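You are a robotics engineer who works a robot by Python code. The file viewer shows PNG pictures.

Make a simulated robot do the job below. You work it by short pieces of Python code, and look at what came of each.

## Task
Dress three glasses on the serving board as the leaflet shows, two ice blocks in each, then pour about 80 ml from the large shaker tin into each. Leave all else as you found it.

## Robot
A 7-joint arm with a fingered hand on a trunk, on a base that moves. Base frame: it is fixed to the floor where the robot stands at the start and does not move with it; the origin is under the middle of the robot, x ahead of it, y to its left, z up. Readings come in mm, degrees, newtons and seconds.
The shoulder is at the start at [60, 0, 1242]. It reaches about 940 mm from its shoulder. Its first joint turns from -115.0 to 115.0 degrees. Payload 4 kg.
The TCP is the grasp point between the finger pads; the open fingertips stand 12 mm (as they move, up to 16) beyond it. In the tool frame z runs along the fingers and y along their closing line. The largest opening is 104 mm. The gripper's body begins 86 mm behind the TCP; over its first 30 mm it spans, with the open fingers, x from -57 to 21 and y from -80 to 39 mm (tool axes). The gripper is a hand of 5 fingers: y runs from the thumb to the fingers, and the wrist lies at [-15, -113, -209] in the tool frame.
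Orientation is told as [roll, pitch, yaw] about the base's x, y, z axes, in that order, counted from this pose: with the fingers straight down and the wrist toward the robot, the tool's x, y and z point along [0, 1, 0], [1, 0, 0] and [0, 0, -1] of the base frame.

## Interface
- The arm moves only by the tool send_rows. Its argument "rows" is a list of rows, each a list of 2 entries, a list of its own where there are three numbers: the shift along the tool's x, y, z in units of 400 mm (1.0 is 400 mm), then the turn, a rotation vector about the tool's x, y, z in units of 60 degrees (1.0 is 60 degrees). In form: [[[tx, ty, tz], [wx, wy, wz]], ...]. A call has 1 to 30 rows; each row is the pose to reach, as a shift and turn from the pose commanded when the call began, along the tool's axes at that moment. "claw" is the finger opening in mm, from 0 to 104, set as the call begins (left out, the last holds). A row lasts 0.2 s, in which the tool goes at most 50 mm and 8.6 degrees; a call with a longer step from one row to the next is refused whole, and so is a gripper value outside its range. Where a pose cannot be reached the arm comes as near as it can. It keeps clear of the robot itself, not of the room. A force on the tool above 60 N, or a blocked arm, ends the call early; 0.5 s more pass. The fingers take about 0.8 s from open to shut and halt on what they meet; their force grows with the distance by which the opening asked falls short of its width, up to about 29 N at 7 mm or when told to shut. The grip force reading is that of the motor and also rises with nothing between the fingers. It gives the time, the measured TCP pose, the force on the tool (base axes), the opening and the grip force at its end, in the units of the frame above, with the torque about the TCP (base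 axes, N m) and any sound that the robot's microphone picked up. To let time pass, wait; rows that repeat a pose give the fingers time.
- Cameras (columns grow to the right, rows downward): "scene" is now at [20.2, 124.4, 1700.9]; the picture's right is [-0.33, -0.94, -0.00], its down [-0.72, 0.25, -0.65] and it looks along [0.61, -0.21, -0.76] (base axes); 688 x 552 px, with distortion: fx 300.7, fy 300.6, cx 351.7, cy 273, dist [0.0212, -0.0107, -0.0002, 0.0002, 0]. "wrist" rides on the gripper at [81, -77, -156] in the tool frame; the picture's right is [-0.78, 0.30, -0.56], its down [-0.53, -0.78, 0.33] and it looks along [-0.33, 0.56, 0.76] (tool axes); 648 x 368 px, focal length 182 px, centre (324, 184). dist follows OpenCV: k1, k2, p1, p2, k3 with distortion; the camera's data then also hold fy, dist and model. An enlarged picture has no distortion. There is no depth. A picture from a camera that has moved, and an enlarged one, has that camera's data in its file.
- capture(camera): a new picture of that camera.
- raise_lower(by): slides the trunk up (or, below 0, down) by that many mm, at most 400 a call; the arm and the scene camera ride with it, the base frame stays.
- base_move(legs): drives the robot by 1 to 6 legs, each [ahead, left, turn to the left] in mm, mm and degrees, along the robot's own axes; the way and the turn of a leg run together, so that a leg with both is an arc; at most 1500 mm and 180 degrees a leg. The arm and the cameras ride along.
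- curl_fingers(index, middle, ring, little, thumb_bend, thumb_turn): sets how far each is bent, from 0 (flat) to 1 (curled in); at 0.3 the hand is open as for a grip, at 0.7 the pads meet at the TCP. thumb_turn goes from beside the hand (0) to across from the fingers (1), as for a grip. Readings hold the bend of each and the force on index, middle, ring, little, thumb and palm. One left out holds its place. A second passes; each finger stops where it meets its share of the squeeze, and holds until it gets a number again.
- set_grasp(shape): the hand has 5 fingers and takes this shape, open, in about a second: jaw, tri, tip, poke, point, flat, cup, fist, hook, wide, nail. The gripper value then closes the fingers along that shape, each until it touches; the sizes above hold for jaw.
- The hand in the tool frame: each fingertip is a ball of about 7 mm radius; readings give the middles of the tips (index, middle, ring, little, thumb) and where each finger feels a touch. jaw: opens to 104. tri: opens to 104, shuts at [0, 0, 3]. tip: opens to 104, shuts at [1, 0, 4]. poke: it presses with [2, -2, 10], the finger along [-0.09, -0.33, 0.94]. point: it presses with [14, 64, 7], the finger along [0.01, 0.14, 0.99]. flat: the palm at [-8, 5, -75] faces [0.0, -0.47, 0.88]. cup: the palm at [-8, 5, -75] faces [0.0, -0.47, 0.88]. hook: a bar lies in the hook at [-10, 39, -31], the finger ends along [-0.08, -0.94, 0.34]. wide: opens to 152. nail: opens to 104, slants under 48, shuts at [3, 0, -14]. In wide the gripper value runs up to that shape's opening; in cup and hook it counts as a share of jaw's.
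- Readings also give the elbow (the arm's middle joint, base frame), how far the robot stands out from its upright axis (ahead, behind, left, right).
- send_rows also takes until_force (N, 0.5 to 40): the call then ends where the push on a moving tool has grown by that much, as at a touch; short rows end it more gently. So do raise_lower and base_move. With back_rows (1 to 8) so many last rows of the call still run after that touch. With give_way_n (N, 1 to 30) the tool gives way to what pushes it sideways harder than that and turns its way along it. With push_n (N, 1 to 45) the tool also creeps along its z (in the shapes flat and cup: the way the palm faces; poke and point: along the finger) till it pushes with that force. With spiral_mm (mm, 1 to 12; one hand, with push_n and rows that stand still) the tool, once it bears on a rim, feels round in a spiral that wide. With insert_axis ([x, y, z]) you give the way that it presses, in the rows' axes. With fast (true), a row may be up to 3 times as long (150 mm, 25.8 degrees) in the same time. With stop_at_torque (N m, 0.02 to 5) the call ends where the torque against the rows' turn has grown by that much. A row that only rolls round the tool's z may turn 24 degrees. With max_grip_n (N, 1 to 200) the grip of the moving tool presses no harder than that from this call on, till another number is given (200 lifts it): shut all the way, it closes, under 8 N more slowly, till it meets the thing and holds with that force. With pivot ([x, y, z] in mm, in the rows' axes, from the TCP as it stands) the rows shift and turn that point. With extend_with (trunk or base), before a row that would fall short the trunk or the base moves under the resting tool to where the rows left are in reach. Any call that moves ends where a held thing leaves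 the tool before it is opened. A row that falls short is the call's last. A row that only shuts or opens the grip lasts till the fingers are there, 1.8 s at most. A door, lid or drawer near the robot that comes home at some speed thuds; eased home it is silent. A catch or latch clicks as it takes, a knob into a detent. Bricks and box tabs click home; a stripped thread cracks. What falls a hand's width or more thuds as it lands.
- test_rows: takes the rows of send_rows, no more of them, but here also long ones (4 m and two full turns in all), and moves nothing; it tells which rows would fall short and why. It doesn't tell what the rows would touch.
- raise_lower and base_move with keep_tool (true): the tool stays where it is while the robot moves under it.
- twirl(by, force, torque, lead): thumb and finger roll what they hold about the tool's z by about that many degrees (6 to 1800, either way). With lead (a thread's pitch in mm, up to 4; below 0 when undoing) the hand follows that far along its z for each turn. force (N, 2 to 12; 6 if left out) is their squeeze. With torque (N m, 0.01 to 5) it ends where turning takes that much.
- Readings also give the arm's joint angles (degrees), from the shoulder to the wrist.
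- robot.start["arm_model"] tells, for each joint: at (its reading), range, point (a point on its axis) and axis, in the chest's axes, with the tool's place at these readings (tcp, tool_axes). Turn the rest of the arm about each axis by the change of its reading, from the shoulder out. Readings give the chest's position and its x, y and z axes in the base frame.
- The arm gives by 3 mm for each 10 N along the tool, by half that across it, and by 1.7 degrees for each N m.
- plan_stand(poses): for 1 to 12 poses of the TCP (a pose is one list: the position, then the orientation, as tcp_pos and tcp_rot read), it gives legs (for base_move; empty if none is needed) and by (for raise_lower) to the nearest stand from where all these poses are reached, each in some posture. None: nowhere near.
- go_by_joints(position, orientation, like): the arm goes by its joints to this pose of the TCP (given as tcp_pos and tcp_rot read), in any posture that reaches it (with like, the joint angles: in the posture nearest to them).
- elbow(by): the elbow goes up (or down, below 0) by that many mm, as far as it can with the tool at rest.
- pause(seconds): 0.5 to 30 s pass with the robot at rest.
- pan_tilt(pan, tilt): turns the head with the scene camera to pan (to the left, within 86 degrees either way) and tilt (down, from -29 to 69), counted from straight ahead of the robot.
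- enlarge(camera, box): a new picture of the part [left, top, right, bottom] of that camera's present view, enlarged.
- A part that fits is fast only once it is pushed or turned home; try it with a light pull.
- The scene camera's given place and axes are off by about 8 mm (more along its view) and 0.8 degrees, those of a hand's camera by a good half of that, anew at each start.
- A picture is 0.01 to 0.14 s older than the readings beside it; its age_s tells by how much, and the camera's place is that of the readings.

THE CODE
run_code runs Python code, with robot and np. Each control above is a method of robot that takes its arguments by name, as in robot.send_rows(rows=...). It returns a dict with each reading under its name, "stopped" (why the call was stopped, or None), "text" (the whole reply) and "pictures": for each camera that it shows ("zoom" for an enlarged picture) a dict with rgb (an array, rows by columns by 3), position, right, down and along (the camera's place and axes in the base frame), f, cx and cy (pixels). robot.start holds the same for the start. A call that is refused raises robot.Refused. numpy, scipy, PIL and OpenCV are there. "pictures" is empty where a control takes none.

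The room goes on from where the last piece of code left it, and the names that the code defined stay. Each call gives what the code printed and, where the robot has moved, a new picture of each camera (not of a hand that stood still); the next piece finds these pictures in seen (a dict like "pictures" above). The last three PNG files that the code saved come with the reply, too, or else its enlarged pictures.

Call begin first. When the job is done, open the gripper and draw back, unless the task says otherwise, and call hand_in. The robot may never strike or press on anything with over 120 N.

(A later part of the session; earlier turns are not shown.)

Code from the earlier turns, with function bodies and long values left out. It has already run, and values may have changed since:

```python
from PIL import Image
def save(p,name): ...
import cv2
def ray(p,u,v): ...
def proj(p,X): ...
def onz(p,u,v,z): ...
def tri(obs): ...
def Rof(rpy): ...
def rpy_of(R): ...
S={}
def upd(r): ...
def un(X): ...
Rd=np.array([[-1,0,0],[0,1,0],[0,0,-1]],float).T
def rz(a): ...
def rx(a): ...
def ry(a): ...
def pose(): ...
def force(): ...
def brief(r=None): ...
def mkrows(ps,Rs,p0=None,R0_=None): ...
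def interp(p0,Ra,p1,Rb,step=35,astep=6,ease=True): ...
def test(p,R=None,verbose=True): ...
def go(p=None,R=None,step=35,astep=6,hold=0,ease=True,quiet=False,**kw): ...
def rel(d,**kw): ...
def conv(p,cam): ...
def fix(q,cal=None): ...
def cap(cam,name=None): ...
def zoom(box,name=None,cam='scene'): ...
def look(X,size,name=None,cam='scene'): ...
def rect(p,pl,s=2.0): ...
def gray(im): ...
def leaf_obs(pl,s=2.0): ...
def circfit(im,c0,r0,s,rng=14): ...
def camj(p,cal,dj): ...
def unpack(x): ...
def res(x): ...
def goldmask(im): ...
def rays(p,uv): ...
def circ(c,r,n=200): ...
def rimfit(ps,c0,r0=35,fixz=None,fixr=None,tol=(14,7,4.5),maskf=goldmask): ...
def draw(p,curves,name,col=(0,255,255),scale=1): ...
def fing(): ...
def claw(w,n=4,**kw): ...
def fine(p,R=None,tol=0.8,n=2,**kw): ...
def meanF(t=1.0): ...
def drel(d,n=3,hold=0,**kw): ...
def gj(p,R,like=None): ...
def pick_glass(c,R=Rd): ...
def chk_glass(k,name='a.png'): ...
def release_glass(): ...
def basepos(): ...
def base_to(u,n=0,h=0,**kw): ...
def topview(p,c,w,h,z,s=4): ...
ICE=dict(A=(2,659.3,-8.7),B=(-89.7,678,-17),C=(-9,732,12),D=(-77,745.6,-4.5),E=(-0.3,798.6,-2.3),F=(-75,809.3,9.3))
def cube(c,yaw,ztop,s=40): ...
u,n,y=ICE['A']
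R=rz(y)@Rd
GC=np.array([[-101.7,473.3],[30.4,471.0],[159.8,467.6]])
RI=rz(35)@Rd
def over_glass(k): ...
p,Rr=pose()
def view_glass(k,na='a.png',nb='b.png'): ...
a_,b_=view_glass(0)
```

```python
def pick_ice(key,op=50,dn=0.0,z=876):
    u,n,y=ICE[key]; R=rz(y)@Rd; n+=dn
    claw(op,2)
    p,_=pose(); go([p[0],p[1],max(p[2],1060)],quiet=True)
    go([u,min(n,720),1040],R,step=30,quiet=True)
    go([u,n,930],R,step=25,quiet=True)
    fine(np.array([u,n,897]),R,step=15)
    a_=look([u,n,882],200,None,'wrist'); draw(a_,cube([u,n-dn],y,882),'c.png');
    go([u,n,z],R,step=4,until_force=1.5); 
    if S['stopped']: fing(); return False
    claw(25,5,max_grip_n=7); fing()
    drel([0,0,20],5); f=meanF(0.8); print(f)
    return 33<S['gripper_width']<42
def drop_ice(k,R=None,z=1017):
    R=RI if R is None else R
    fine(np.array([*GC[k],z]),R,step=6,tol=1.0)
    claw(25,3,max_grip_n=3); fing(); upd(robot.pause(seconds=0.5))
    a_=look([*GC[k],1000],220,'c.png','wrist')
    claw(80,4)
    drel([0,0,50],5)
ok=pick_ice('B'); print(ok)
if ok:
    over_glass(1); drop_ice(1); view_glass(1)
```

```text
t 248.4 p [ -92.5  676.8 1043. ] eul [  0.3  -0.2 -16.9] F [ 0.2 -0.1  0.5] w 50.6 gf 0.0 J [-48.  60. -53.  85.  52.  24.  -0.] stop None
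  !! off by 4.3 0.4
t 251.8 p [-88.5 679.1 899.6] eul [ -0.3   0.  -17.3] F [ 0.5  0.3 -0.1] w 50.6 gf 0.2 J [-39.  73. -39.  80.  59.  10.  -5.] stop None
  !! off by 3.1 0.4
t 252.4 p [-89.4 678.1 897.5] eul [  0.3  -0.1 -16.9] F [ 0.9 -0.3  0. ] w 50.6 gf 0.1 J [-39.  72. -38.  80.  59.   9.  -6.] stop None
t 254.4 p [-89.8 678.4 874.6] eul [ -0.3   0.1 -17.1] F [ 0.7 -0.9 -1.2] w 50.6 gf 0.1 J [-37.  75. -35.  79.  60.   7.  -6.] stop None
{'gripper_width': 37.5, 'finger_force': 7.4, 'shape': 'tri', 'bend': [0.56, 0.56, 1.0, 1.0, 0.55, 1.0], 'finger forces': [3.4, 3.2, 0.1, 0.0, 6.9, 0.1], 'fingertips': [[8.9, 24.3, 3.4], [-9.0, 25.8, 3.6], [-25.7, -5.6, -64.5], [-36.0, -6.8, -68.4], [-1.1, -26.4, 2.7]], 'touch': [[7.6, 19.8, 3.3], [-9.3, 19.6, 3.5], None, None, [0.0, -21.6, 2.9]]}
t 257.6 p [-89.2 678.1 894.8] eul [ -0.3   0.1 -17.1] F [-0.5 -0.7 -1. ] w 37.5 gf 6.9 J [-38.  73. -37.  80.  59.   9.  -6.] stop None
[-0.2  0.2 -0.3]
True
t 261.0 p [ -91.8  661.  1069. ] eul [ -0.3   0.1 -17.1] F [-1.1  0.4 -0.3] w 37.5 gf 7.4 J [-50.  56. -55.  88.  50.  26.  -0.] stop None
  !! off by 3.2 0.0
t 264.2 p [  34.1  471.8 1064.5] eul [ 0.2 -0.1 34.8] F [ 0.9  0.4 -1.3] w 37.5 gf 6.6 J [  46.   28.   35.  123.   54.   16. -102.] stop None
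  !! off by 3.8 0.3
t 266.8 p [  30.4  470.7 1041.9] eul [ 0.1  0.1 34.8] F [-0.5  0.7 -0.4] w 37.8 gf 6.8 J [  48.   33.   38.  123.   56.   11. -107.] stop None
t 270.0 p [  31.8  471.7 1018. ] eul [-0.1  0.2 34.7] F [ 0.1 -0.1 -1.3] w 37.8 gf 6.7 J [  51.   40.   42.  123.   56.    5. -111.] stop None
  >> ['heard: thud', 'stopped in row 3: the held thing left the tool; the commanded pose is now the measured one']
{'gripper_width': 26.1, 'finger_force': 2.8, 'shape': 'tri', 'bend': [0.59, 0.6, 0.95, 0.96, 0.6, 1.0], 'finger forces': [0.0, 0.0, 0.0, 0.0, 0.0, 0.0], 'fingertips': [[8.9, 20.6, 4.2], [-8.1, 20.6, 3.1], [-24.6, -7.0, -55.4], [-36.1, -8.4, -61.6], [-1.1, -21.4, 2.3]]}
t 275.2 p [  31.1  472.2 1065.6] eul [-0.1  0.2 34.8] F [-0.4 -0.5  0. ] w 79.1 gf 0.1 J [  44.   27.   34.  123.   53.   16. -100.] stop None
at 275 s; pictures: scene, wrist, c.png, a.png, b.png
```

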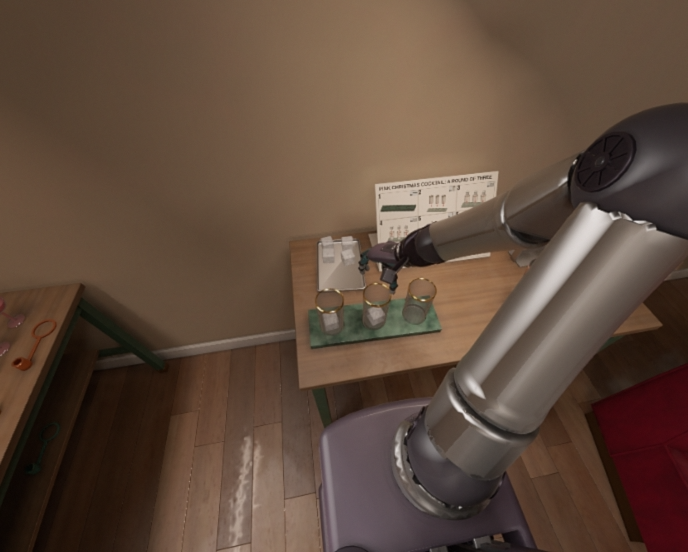

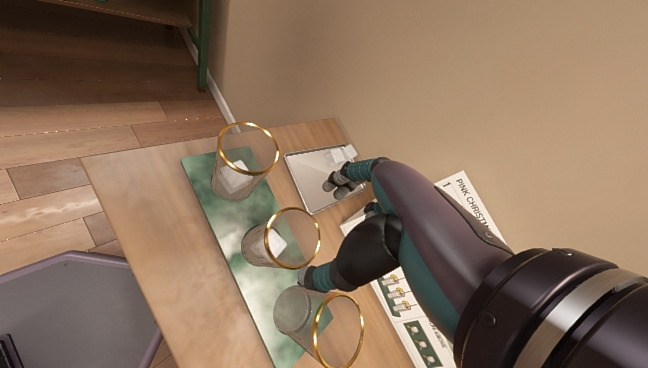

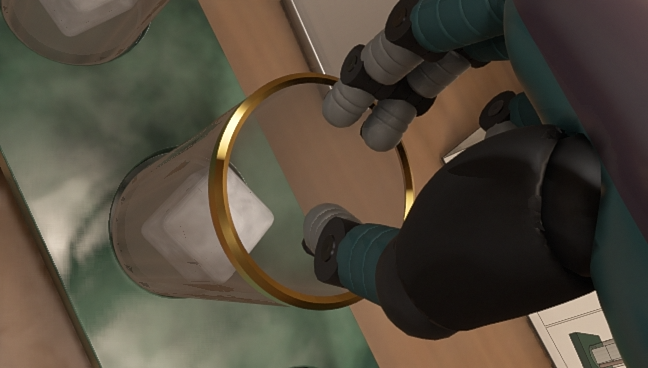

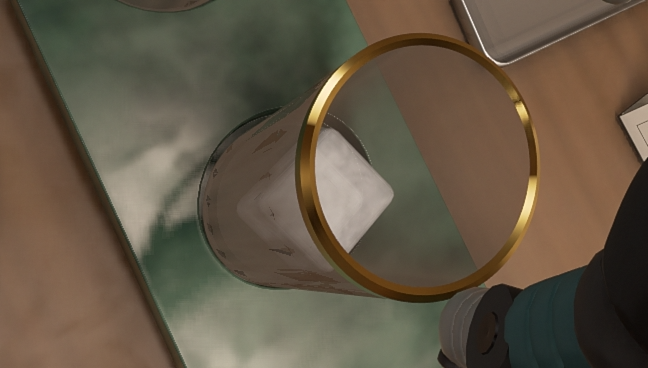

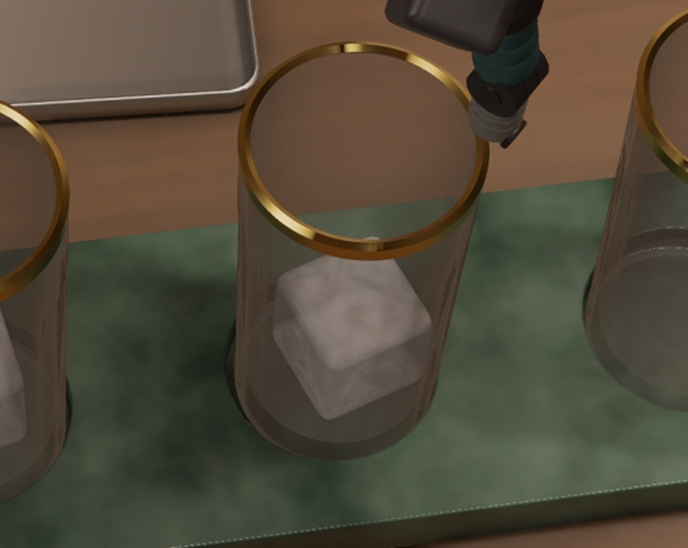

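```python
def pick_ice(key,op=50,dn=0.0,z=875.5):
    u,n,y=ICE[key]; R=rz(y)@Rd; n+=dn
    claw(op,2,max_grip_n=10)
    p,_=pose(); go([p[0],p[1],max(p[2],1060)],quiet=True)
    go([u,min(n,720),1040],R,step=30,quiet=True)
    go([u,n,930],R,step=25,quiet=True)
    fine(np.array([u,n,897]),R,step=15)
    a_=look([u,n,882],200,None,'wrist'); draw(a_,cube([u,n-dn],y,882),'c.png');
    go([u,n,z],R,step=4,until_force=1.5); 
    if S['stopped']: fing(); return False
    claw(25,5,max_grip_n=10); fing()
    drel([0,0,20],5); f=meanF(0.8); print(f)
    return 33<S['gripper_width']<42
def drop_ice(k,R=None,z=1016):
    R=RI if R is None else R
    fine(np.array([*GC[k],z]),R,step=6,tol=1.0); fing()
    claw(75,4)
    drel([0,0,50],5)
ok=pick_ice('C'); print(ok)
if ok:
    over_glass(2); drop_ice(2); view_glass(2)
```

```text
t 284.9 p [ -7.9 733.5 898. ] eul [ 0.3  0.1 12.2] F [ 0.6  0.1 -0.5] w 49.6 gf 0.1 J [  4.  69.   5.  70.  43.   7. -57.] stop None
t 287.0 p [ -8.8 730.8 875.5] eul [ 0.  -0.3 12.1] F [-1.  -0.1 -0.2] w 49.6 gf 0.1 J [  4.  72.   6.  68.  43.   5. -58.] stop None
{'gripper_width': 38.3, 'finger_force': 10.2, 'shape': 'tri', 'bend': [0.56, 0.56, 1.0, 1.0, 0.55, 1.0], 'finger forces': [4.6, 4.4, 0.0, 0.0, 9.1, 0.0], 'fingertips': [[8.8, 25.7, 4.6], [-8.7, 26.4, 3.9], [-25.0, -6.6, -62.9], [-35.9, -8.1, -68.3], [-0.2, -26.1, 3.6]], 'touch': [[9.3, 21.4, 4.2], [-8.9, 21.2, 3.8], None, None, [0.1, -21.4, 3.7]]}
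t 289.9 p [ -8.  731.4 893.4] eul [ 0.  -0.3 12.2] F [ 0.3  0.5 -0.4] w 38.3 gf 10.0 J [  3.  70.   4.  69.  43.   7. -56.] stop None
[ 0.1 -0.1 -1. ]
True
t 300.1 p [ 158.7  468.2 1043. ] eul [-0.4  0.2 35.2] F [-0.  -0.6 -0.2] w 36.0 gf 9.6 J [  46.   33.   16.  113.   53.   33. -115.] stop None
t 303.3 p [ 159.2  466.1 1015.5] eul [ 0.3  0.1 34.8] F [-0.7 -0.7  0. ] w 38.1 gf 9.9 J [  49.   38.   18.  114.   57.   29. -122.] stop None
{'gripper_width': 38.1, 'finger_force': 9.9, 'shape': 'tri', 'bend': [0.55, 0.56, 1.0, 1.0, 0.55, 1.0], 'finger forces': [3.9, 5.8, 0.0, 0.0, 9.5, 0.0], 'fingertips': [[8.1, 26.4, 3.5], [-8.8, 26.3, 3.1], [-24.7, -4.1, -66.4], [-38.2, -5.4, -70.1], [-1.1, -26.3, 2.8]], 'touch': [[8.7, 21.2, 4.0], [-9.2, 20.8, 4.6], None, None, [-1.5, -21.0, 2.4]]}
  >> ['heard: thud']
t 306.5 p [ 158.9  467.6 1065.8] eul [ 0.2  0.  34.9] F [-0.1  0.3  0.1] w 73.4 gf 0.1 J [  47.   29.   16.  114.   52.   35. -112.] stop None
at 307 s; pictures: scene, wrist, c.png, a.png, b.png
```

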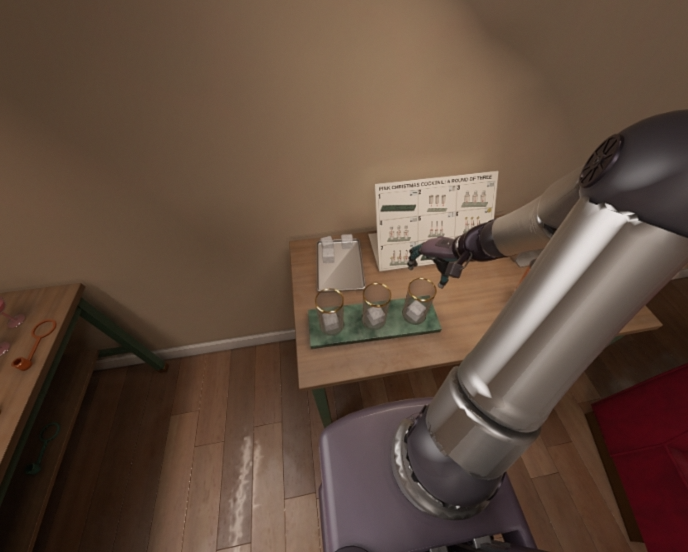

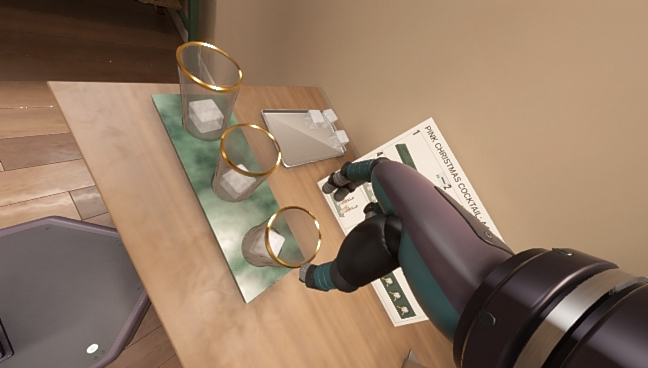

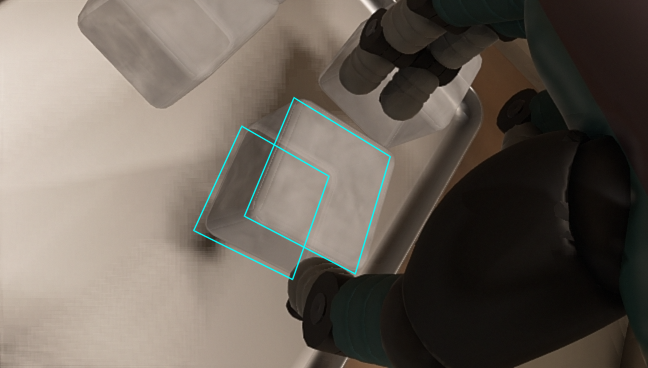

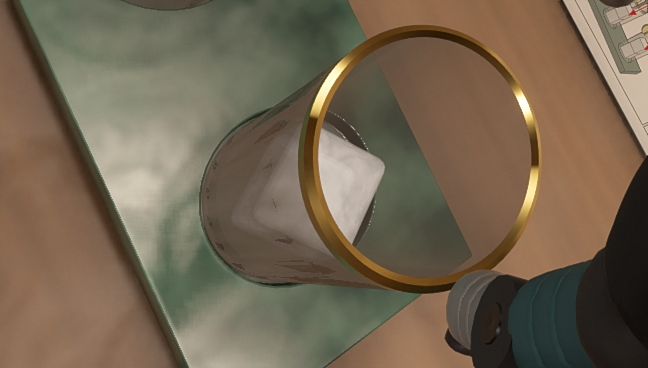

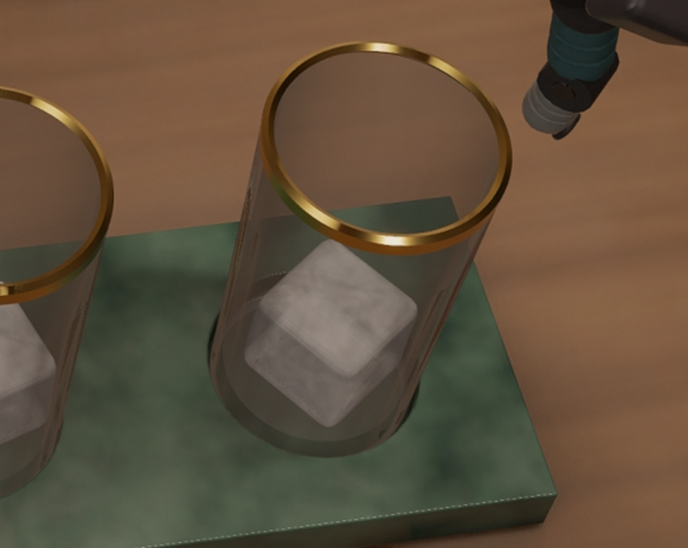

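```python
def ice_tops(z,name='a.png'):
    ims=[]
    for k in range(3):
        p=look([*GC[k],z],150); im=topview(p,GC[k],100,100,z,4).copy()
        cv2.circle(im,(200,200),33*4,(0,255,255),1,cv2.LINE_AA); cv2.drawMarker(im,(200,200),(0,255,255),cv2.MARKER_CROSS,10,1)
        ims.append(im)
    Image.fromarray(np.hstack(ims)).save(name)
ice_tops(903)
p=look([-30,770,880],220); q=look([-30,770,880],300,None,'wrist')
Image.fromarray(np.hstack([topview(x,(-30,720),200,240,882,3) for x in (p,q)])).save('b.png')
```

```text
at 307 s; pictures: a.png, b.png
```

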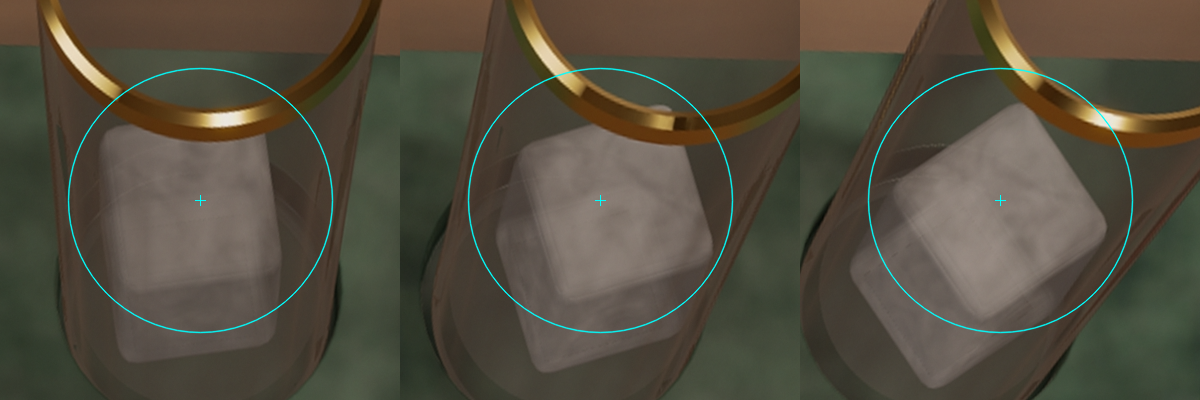

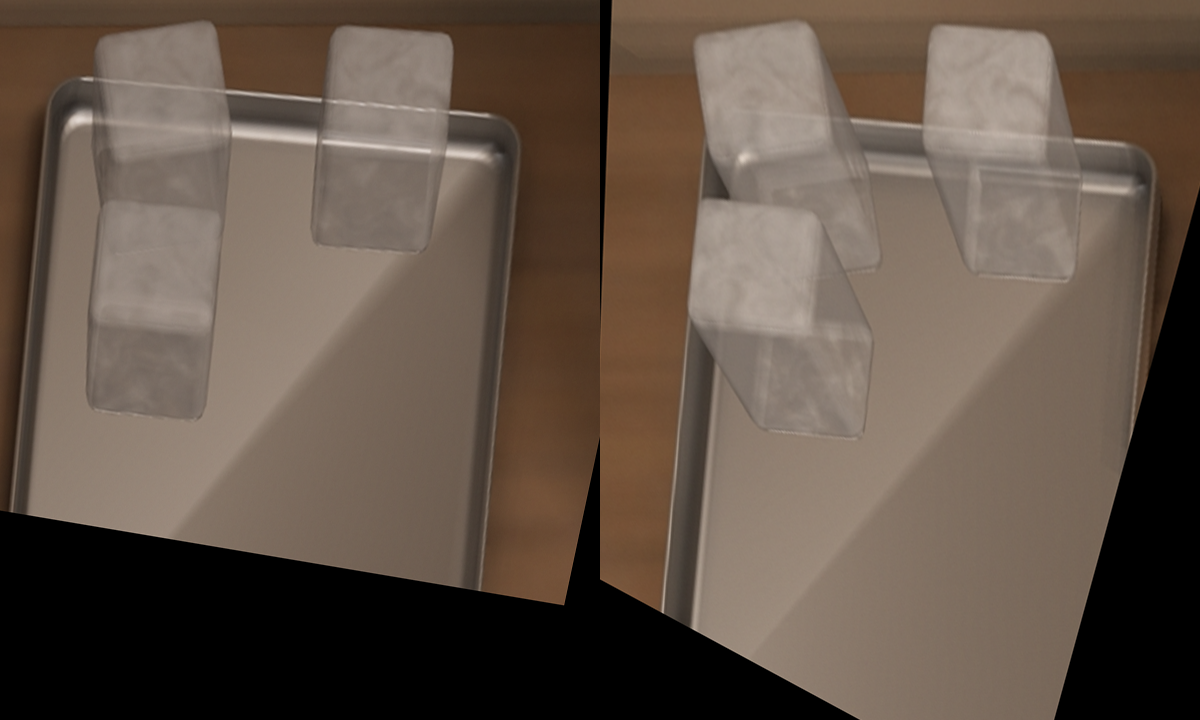

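```python
ICE.update(D=(-77.7,751.6,-94),E=(0.3,809.7,-3.5))
def over_glass(k,R=None):
    R=RI if R is None else R
    p,Rr=pose()
    go([p[0],p[1]-15,1000],step=25,quiet=True)
    go([p[0],min(p[1]-15,700),1070],step=25,quiet=True)
    go([*GC[k],1065],R,step=25,quiet=True)
    fine(np.array([*GC[k],1042]),R,step=10)
ok=pick_ice('E',op=54); print(ok)
if ok:
    R=rz(14)@Rd
    over_glass(0,R); drop_ice(0,R); view_glass(0)
```

```text
t 316.6 p [ -0.3 810.  897.8] eul [-0.4  0.  -3.5] F [ 0.1 -0.1  0.3] w 53.5 gf 0.0 J [-13.  83. -31.  45.  49.  23. -19.] stop None
t 318.6 p [  0.7 810.2 876.5] eul [ 0.  -0.2 -3.5] F [0.1 0.2 0.1] w 53.5 gf 0.1 J [-12.  85. -30.  44.  49.  22. -19.] stop None
{'gripper_width': 37.8, 'finger_force': 10.2, 'shape': 'tri', 'bend': [0.56, 0.56, 1.0, 1.0, 0.55, 1.0], 'finger forces': [4.1, 3.8, 0.0, 0.0, 8.4, 0.0], 'fingertips': [[8.9, 24.8, 4.7], [-9.1, 25.3, 4.0], [-25.5, -7.1, -64.6], [-36.6, -6.6, -69.4], [-0.1, -26.9, 2.9]], 'touch': [[8.8, 20.1, 4.8], [-8.5, 20.4, 2.5], None, None, [-0.7, -21.5, 3.9]]}
t 321.6 p [  0.1 809.6 895.1] eul [ 0.  -0.2 -3.5] F [ 0.7  0.3 -0.3] w 37.7 gf 10.0 J [-13.  82. -30.  46.  49.  22. -20.] stop None
[ 0.   0.4 -0.8]
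True
t 329.1 p [-103.1  475.5 1067. ] eul [ 0.1 -0.1 13.7] F [ 0.6 -0.2 -1. ] w 37.7 gf 9.9 J [ -5.  22.  12. 126.  46.  -7. -47.] stop None
  !! off by 3.3 0.3
t 330.7 p [-101.5  470.8 1040. ] eul [ 0.1  0.1 14.3] F [-0.1  1.1 -0.3] w 38.4 gf 10.3 J [  6.  27.  24. 127.  41. -14. -46.] stop None
  !! off by 3.2 0.3
t 332.4 p [-101.5  474.7 1041.1] eul [-0.  -0.1 14.4] F [ 0.3 -0.4 -0.2] w 38.4 gf 9.8 J [  5.  28.  22. 127.  42. -13. -46.] stop None
t 334.8 p [-101.6  472.5 1015.8] eul [-0.1  0.1 14.1] F [ 0.8  0.  -0.6] w 38.3 gf 9.8 J [  7.  33.  25. 127.  37. -18. -44.] stop None
{'gripper_width': 38.3, 'finger_force': 9.8, 'shape': 'tri', 'bend': [0.56, 0.56, 1.0, 1.0, 0.55, 1.0], 'finger forces': [4.3, 4.2, 0.1, 0.1, 8.6, 0.0], 'fingertips': [[9.3, 26.0, 4.2], [-9.1, 25.3, 4.0], [-24.5, -4.9, -65.3], [-37.4, -5.0, -70.1], [-0.3, -26.6, 2.8]], 'touch': [[9.3, 21.1, 4.5], [-9.8, 20.5, 4.3], None, None, [0.3, -21.0, 2.2]]}
t 338.3 p [-101.7  473.6 1067.4] eul [-0.1  0.1 14.2] F [ 0.4 -0.3 -0.2] w 74.4 gf 0.1 J [ -2.  22.  14. 127.  48.  -7. -49.] stop None
at 338 s; pictures: scene, wrist, c.png, a.png, b.png
```

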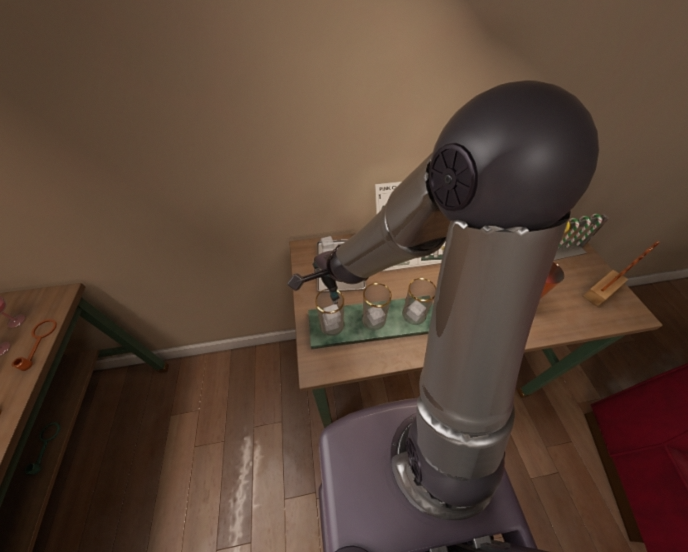

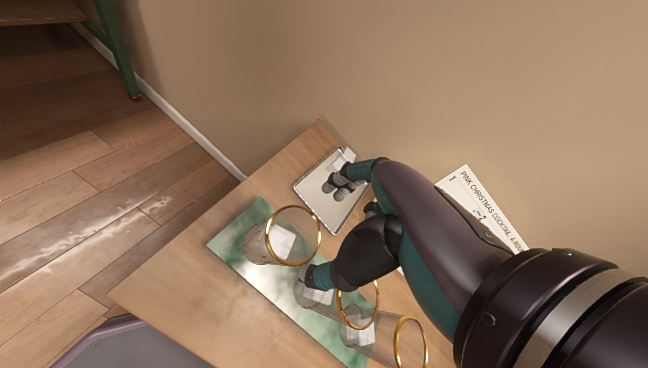

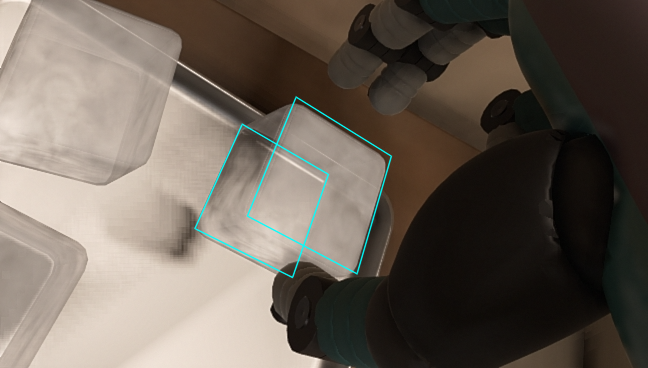

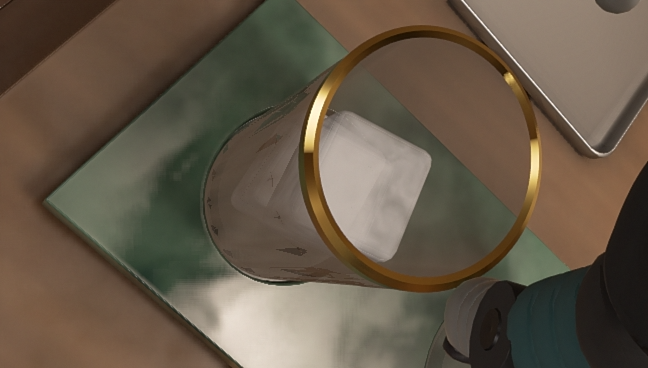

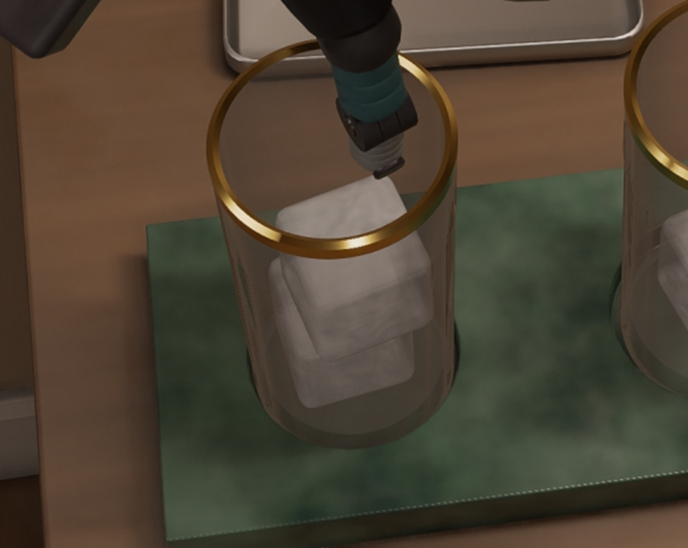

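```python
go([-90,640,1080],rz(-30)@Rd)
t=test([-77.7,720,1040],rz(-94)@Rd)
if 'every row is in reach' in t['text']:
    go([-77.7,720,1040],rz(-94)@Rd)
    t=test([-77.7,751,876],rz(-94)@Rd)
```

```text
t 341.0 p [ -88.6  638.6 1079.3] eul [  0.3  -0.3 -30.2] F [-0.6  0.1 -0.6] w 74.4 gf 0.0 J [-61.  67. -73.  90.  58.  38.  13.] stop None
every row is in reach
fingertips at the last pose, as now bent (base frame): [[456.0, 566.0, 1036.0], [443.0, 554.0, 1036.0], [396.0, 579.0, 1095.0], [387.0, 572.0, 1101.0], [386.0, 625.0, 1038.0]]
t 344.0 p [ -78.9  720.9 1040.4] eul [  0.    0.1 -94. ] F [ 0.5  0.2 -0.4] w 74.4 gf 0.2 J [-32.  88. -84.  26.  48.  95.  98.] stop None
would fall short: row 2, 3 (row 2: joint 4 at its end (1 is at the shoulder); short by 25.0 mm and 0.0 degrees; no clear posture reaches the last pose from here; it does with the base 100.0 mm ahead and 0.0 to the left; it does with the tool turned by [30.0, 0.0, 0.0] degrees about the base axes; with extend_with the robot looks for a place from which the rows are in reach)
fingertips at the last pose, as now bent (base frame): [[476.0, 589.0, 872.0], [463.0, 577.0, 872.0], [416.0, 602.0, 931.0], [407.0, 594.0, 937.0], [406.0, 647.0, 873.0]]
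at 344 s; pictures: scene, wrist
```

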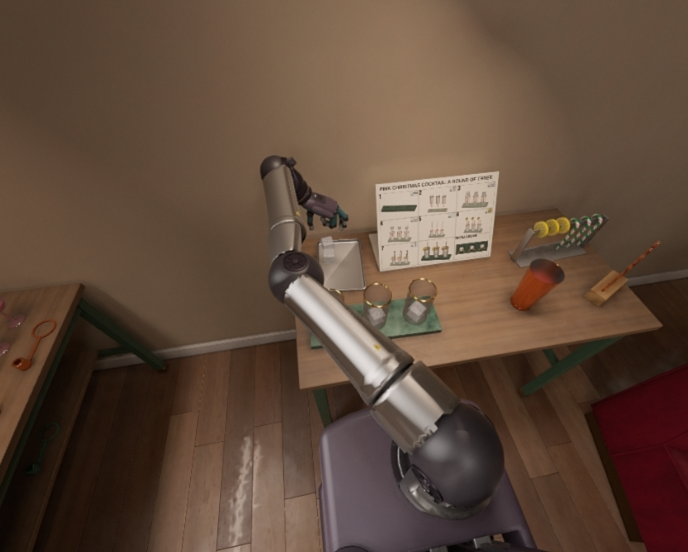

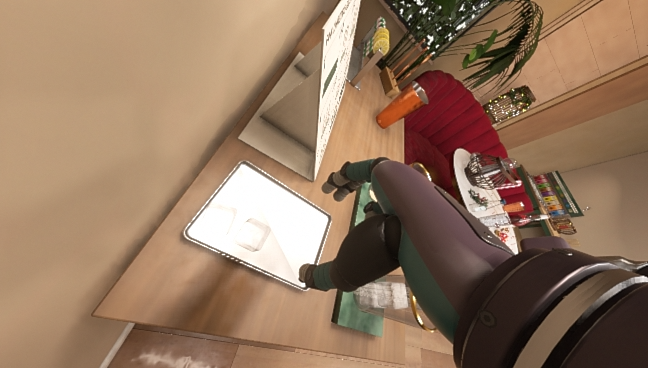

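```python
u,n,y=ICE['D']; R=rx(16)@rz(y)@Rd
t=test([u,n,874],R)
if 'every row is in reach' in t['text']:
    claw(54,2)
    go([u,n,930],R,step=25,quiet=True)
    fine(np.array([u,n,900]),R,step=15)
    a_=look([u,n,882],200,None,'wrist'); draw(a_,cube([u,n],y,882),'c.png');
```

```text
every row is in reach
fingertips at the last pose, as now bent (base frame): [[477.0, 590.0, 871.0], [464.0, 578.0, 866.0], [407.0, 591.0, 920.0], [397.0, 583.0, 923.0], [407.0, 648.0, 872.0]]
t 349.5 p [-81.3 751.9 899.4] eul [ -1.3  16.3 -94.2] F [ 0.1 -0.6  0.1] w 53.8 gf 0.1 J [-35. 102. -85.  31.  52.  71. 114.] stop None
  !! off by 3.7 0.4
t 349.5 p [-81.3 751.9 899.4] eul [ -1.3  16.3 -94.2] F [ 0.1 -0.6  0.1] w 53.8 gf 0.1 J [-35. 102. -85.  31.  52.  71. 114.] stop None
at 349 s; pictures: scene, wrist, c.png
```

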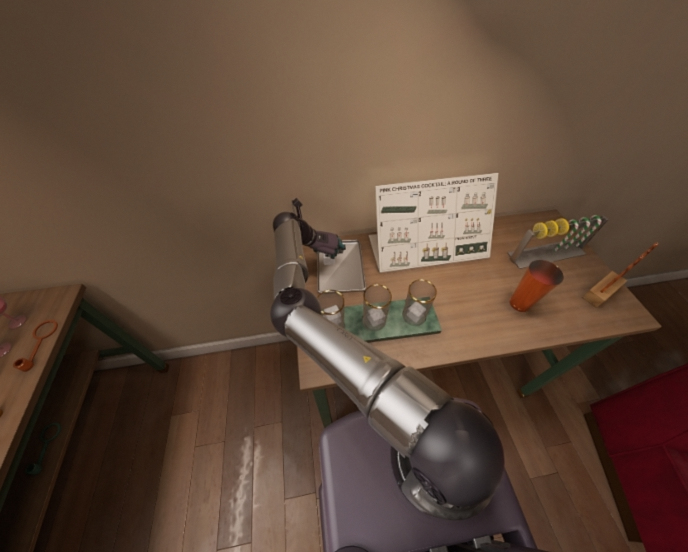

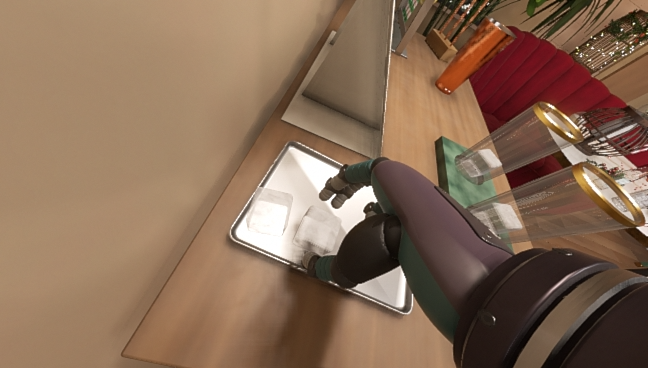

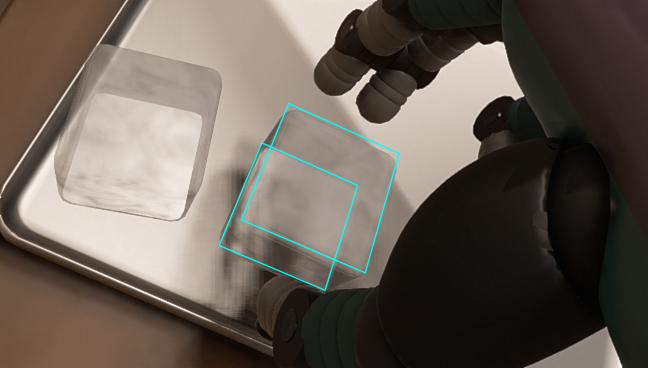

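```python
print(un(S['elbow']))
drel([2.5,0,0],1,1)
go([u,n-1,875],R,step=4,until_force=1.5)
if not S['stopped']:
    claw(25,5,max_grip_n=10); fing()
    drel([0,0,20],5); f=meanF(0.8); print(f)
    p,Rr=pose(); a_=look(p,200,None,'wrist'); draw(a_,cube(p+[0,1,0],y,p[2]+7),'c.png');
    if 33<S['gripper_width']<42:
        go([u,n-20,1000],step=20,quiet=True); go([u,680,1080],step=25,quiet=True)
        R2=rz(26-y)@R
        go([0,560,1090],R2,step=25,astep=5); fing()
```

```text
[-171.3  343.7 1175.8]
t 350.0 p [-76.9 751.1 899.6] eul [ -1.2  16.2 -94.4] F [0.9 0.5 0.6] w 53.8 gf 0.1 J [-35. 102. -85.  32.  52.  71. 114.] stop None
t 352.1 p [-78.  751.2 876.2] eul [ -1.1  15.8 -93.9] F [0.5 0.6 0.5] w 53.8 gf 0.1 J [-33. 104. -85.  27.  52.  71. 116.] stop None
{'gripper_width': 37.9, 'finger_force': 9.9, 'shape': 'tri', 'bend': [0.56, 0.56, 1.0, 1.0, 0.55, 1.0], 'finger forces': [4.7, 4.7, 0.0, 0.1, 9.2, 0.1], 'fingertips': [[8.6, 25.0, 3.6], [-8.9, 25.1, 3.7], [-24.6, -5.8, -64.2], [-36.1, -5.7, -69.5], [-0.3, -27.0, 3.3]], 'touch': [[8.6, 20.5, 3.7], [-9.4, 19.8, 4.9], None, None, [-0.7, -22.1, 2.7]]}
t 355.3 p [-78.1 753.  896.8] eul [ -1.1  15.9 -94. ] F [-0.5  0.3  0. ] w 37.2 gf 10.0 J [-34. 102. -84.  30.  52.  71. 114.] stop None
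[-0.1 -0.1 -0.6]
t 365.6 p [  -0.5  560.9 1090. ] eul [-0.9 15.7 25.7] F [ 0.8 -0.1  0. ] w 36.2 gf 10.1 J [-17.  38. -37. 102.  79.  54. -87.] stop None
{'gripper_width': 36.2, 'finger_force': 10.1, 'shape': 'tri', 'bend': [0.56, 0.56, 1.0, 1.0, 0.56, 1.0], 'finger forces': [4.8, 4.0, 0.1, 0.1, 9.0, 0.1], 'fingertips': [[8.6, 25.0, 3.6], [-8.0, 25.2, 3.7], [-24.5, -4.2, -65.4], [-37.4, -4.6, -70.0], [-0.1, -27.0, 3.5]], 'touch': [[9.2, 20.2, 4.5], [-7.3, 20.2, 4.0], None, None, [0.4, -22.4, 2.9]]}
at 366 s; pictures: scene, wrist, c.png
```

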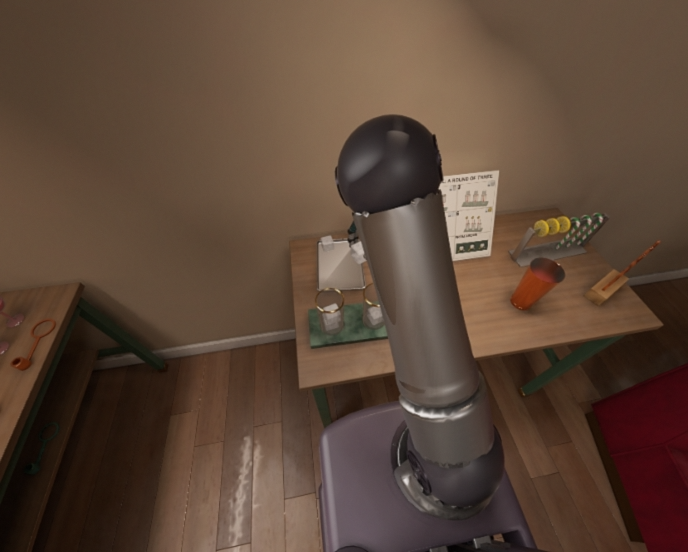

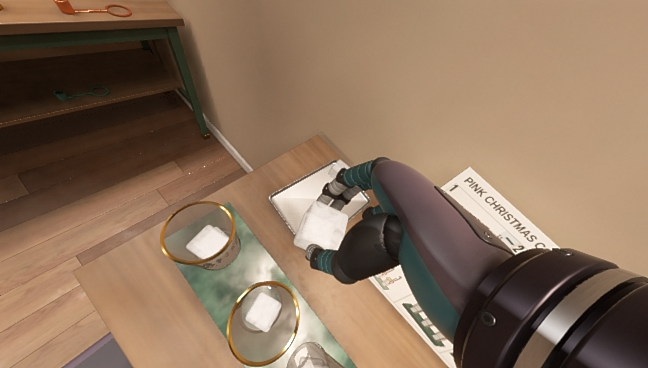

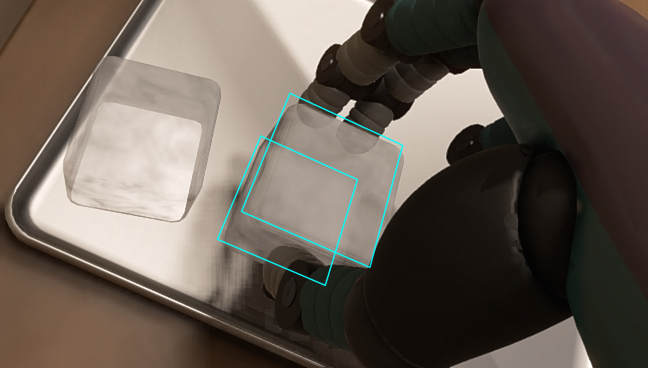

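```python
go([*GC[1],1065],R2,step=25,quiet=True)
fine(np.array([*GC[1],1042]),R2,step=10)
p,Rr=pose(); a_=look(p,200,None,'wrist'); draw(a_,cube(p,26,p[2]+6)+[circ([*GC[1],998.5],37.7)],'c.png',scale=1.3);
```

```text
t 370.4 p [  29.1  470.5 1042. ] eul [-1.1 15.7 26. ] F [-0.7  0.  -0.8] w 36.2 gf 9.8 J [ -10.   37.  -35.  118.   86.   54. -108.] stop None
at 370 s; pictures: scene, wrist, c.png
```

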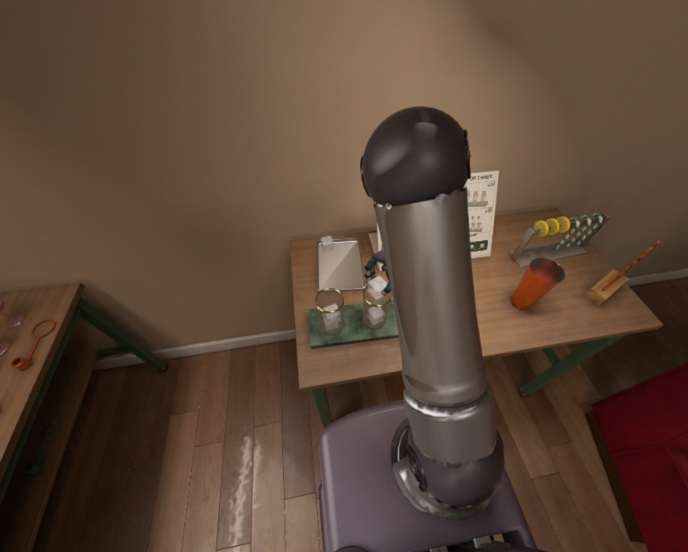

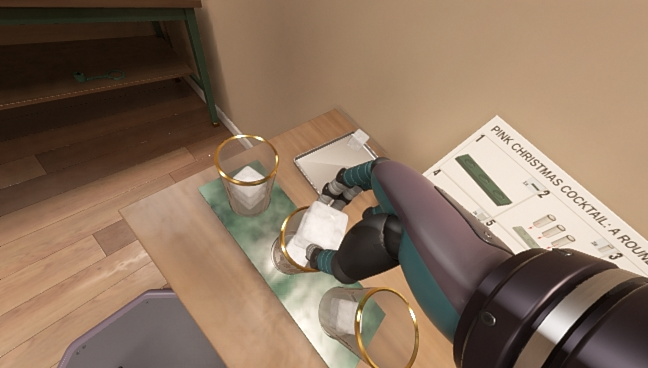

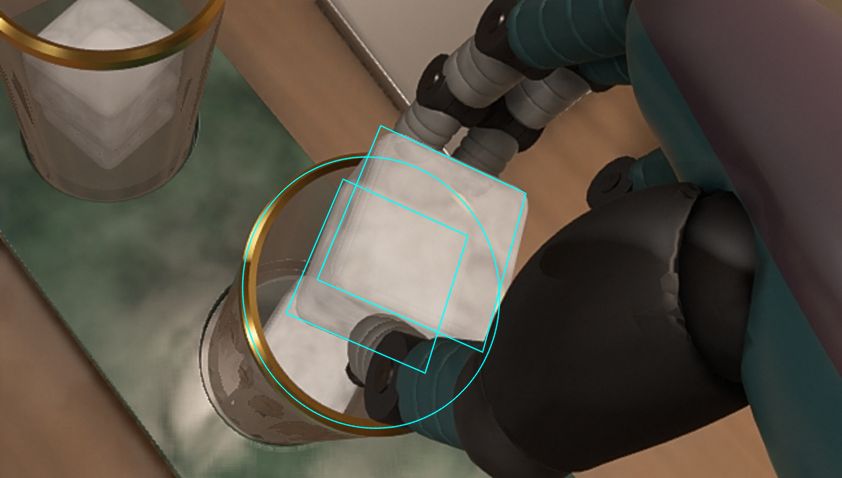

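```python
drop_ice(1,R2,z=1018); a1,b1=view_glass(1,None,None)
ok=pick_ice('F',op=54); print(ok)
if ok:
    R=rz(38)@Rd
    over_glass(2,R); drop_ice(2,R); a2,b2=view_glass(2,None,None)
    Image.fromarray(np.hstack([a1['rgb'],a2['rgb']])).save('b.png')
    ice_tops(943)
```

```text
t 373.5 p [  31.8  472.1 1017.9] eul [-1.1 16.  26.1] F [-0.6  0.  -0.5] w 36.2 gf 10.3 J [ -10.   41.  -34.  118.   90.   55. -112.] stop None
{'gripper_width': 36.2, 'finger_force': 10.3, 'shape': 'tri', 'bend': [0.56, 0.56, 1.0, 1.0, 0.56, 1.0], 'finger forces': [4.7, 4.8, 0.0, 0.0, 9.3, 0.0], 'fingertips': [[8.6, 25.0, 3.6], [-9.3, 25.3, 4.0], [-24.5, -4.2, -65.4], [-37.4, -4.6, -70.0], [-0.4, -27.6, 2.4]], 'touch': [[9.1, 20.9, 4.0], [-9.5, 20.2, 3.9], None, None, [0.1, -21.6, 3.0]]}
t 376.8 p [  29.   471.4 1068. ] eul [-1.1 16.1 26.1] F [-0.  -0.7  0.6] w 75.6 gf 0.0 J [ -12.   33.  -38.  118.   81.   54. -102.] stop None
t 384.7 p [-72.6 806.3 929.7] eul [-0.1  0.   9.1] F [-0.1 -1.7  0.2] w 53.6 gf 0.1 J [-21.  82. -42.  46.  72.  32. -38.] stop None
  !! off by 3.9 0.3
t 387.5 p [-74.3 809.3 898.2] eul [-0.1  0.3  9.2] F [0.2 0.6 0.1] w 53.6 gf 0.0 J [-20.  85. -42.  44.  73.  30. -38.] stop None
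t 389.5 p [-74.1 808.  874.9] eul [-0.1  0.5  9.1] F [ 0.   0.3 -0.2] w 53.6 gf 0.1 J [-20.  88. -41.  41.  72.  29. -37.] stop None
{'gripper_width': 37.2, 'finger_force': 10.2, 'shape': 'tri', 'bend': [0.57, 0.57, 1.0, 1.0, 0.55, 1.0], 'finger forces': [5.3, 4.3, 0.0, 0.0, 9.5, 0.0], 'fingertips': [[8.8, 24.1, 4.3], [-8.8, 24.8, 4.3], [-25.0, -5.5, -63.8], [-36.1, -6.5, -69.2], [-0.6, -28.1, 2.6]], 'touch': [[8.6, 20.1, 4.0], [-9.4, 20.6, 4.2], None, None, [-0.3, -22.0, 3.7]]}
t 392.9 p [-73.8 808.1 894.3] eul [-0.3 -0.2  9.2] F [-1.1  0.2 -0.5] w 37.0 gf 10.3 J [-20.  85. -41.  43.  71.  30. -37.] stop None
[ 0.3 -0.1 -0.6]
True
t 402.1 p [ 162.4  467.  1063.4] eul [ 0.1  0.2 38.1] F [ 0.1  0.2 -0.5] w 35.1 gf 9.9 J [   2.   35.  -39.  112.   75.   59. -126.] stop None
  !! off by 3.2 0.2
t 403.6 p [ 157.2  468.8 1044.1] eul [ 0.1  0.2 38.1] F [ 0.3  0.3 -0.3] w 35.6 gf 9.7 J [   3.   38.  -38.  112.   79.   58. -130.] stop None
  !! off by 3.5 0.2
t 404.8 p [ 159.5  469.6 1041.8] eul [-0.4 -0.1 38.1] F [-0.1  0.3  0.1] w 36.5 gf 10.1 J [   3.   38.  -38.  112.   79.   58. -130.] stop None
t 407.8 p [ 159.5  468.5 1016.6] eul [-0.1  0.3 38. ] F [-0.6  0.7 -0.8] w 36.5 gf 9.6 J [   5.   42.  -36.  112.   82.   58. -133.] stop None
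{'gripper_width': 36.5, 'finger_force': 9.6, 'shape': 'tri', 'bend': [0.57, 0.57, 1.0, 1.0, 0.55, 1.0], 'finger forces': [5.5, 4.9, 0.0, 0.0, 10.4, 0.1], 'fingertips': [[9.2, 24.0, 3.9], [-9.4, 24.5, 4.0], [-24.9, -4.9, -65.9], [-37.2, -6.4, -71.5], [1.0, -28.3, 2.3]], 'touch': [[9.2, 19.8, 4.9], [-9.2, 20.0, 3.3], None, None, [0.8, -21.7, 2.9]]}
t 411.1 p [ 157.9  468.3 1067.8] eul [-0.1  0.3 38. ] F [0.1 0.2 0.2] w 75.5 gf 0.0 J [   1.   34.  -40.  112.   75.   59. -125.] stop None
at 411 s; pictures: scene, wrist, c.png, b.png, a.png
```

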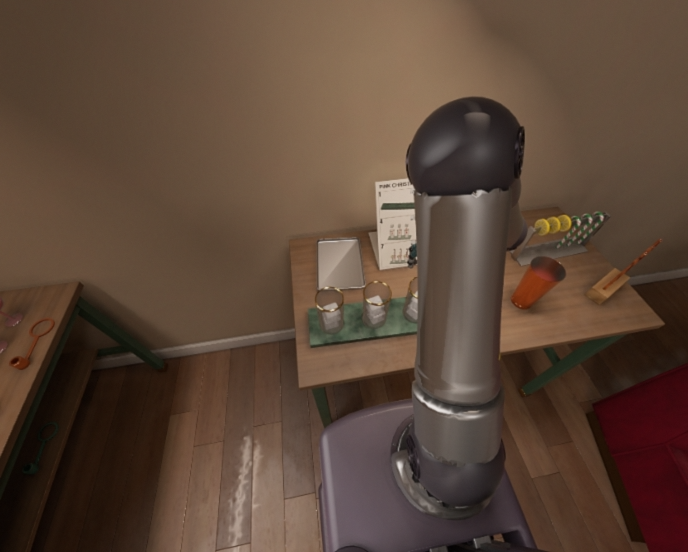

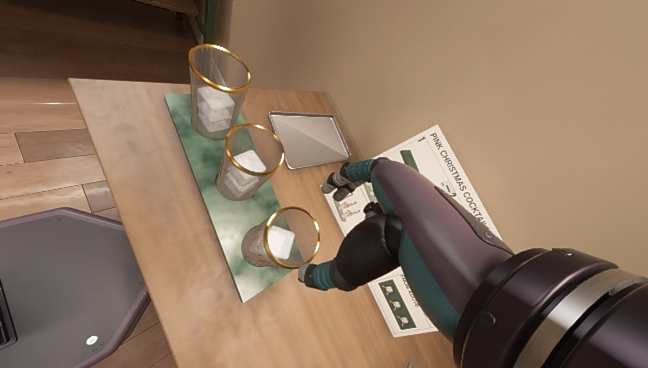

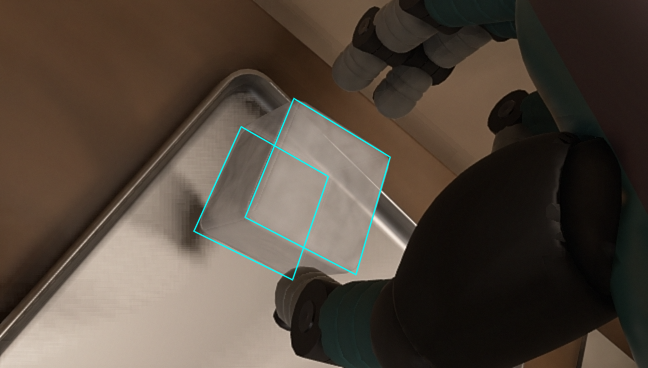

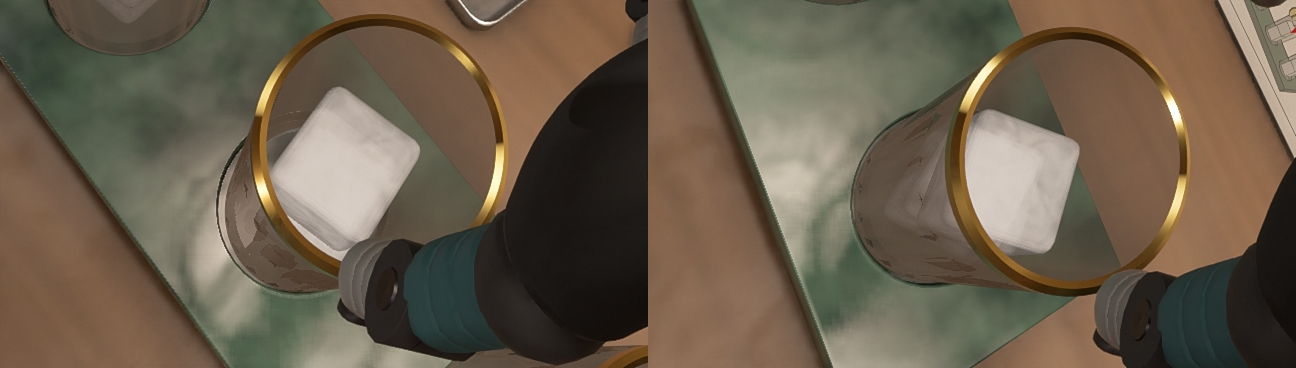

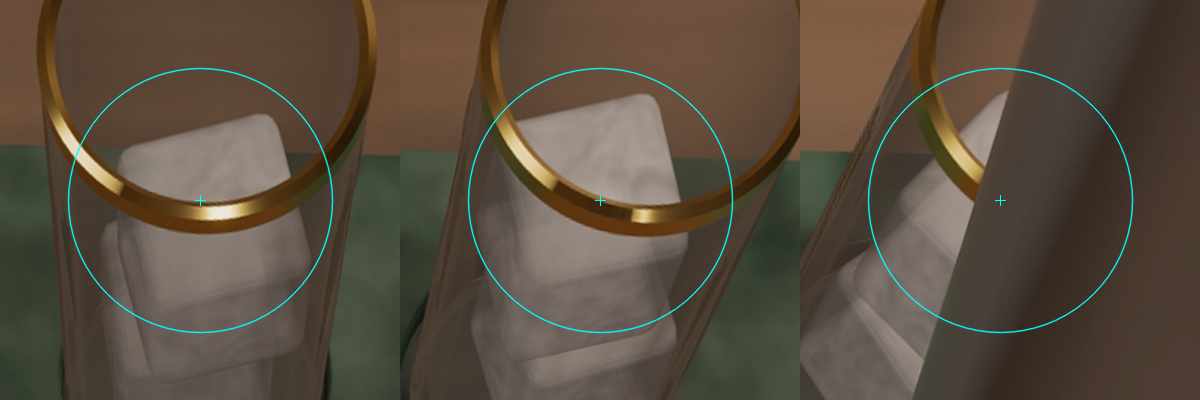

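```python
def cam_over(c,z,R=Rd,**kw):
    w=cap('wrist'); p,Rr=pose(); off=Rr.T@(w['position']-p)
    go(np.array([c[0],c[1],z])-R@off,R,quiet=True,**kw)
def down_views(zc=1220,ks=(2,1,0),R=None):
    R=Rd if R is None else R
    out={}
    for k in ks:
        cam_over(GC[k],zc,R); out[k]=look([*GC[k],960],260,None,'wrist')
    return out
def show_down(D,zs=(943,903),name='a.png'):
    rows=[]
    for z in zs:
        ims=[]
        for k in sorted(D):
            im=topview(D[k],GC[k],100,100,z,4).copy()
            cv2.circle(im,(200,200),33*4,(0,255,255),1,cv2.LINE_AA); cv2.drawMarker(im,(200,200),(0,255,255),cv2.MARKER_CROSS,10,1); ims.append(im)
        rows.append(np.hstack(ims))
    Image.fromarray(np.vstack(rows)).save(name)
go([240,520,1120],Rd)
gj([240,540,1110],Rd,like=[60,25,35,115,20,20,-60])
D=down_views(); show_down(D)
for k in range(3): print(rimfit([D[k]],[*GC[k],998.5],37.7,fixz=998.5))
```

```text
t 413.4 p [ 242.7  520.8 1119.5] eul [-0.1  0.  -0.1] F [-0.3 -1.   0.5] w 75.5 gf 0.1 J [ -4.  33. -49. 105.  77.  44. -90.] stop None
t 416.4 p [ 240.8  541.4 1109.3] eul [-0.2  0.  -0.1] F [-0.6 -0.  -0.5] w 75.6 gf 0.0 J [ 54.  30.  27. 102.  18.  19. -49.] stop None
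rim [-101.6  473.1  998.5   37.7] n [606] rms 1.39
[-101.6  473.1  998.5   37.7]
rim [ 31.2 471.2 998.5  37.7] n [630] rms 1.41
[ 31.2 471.2 998.5  37.7]
rim [159.5 467.  998.5  37.5] n [622] rms 1.47
[159.5 467.  998.5  37.5]
at 421 s; pictures: scene, wrist, a.png
```

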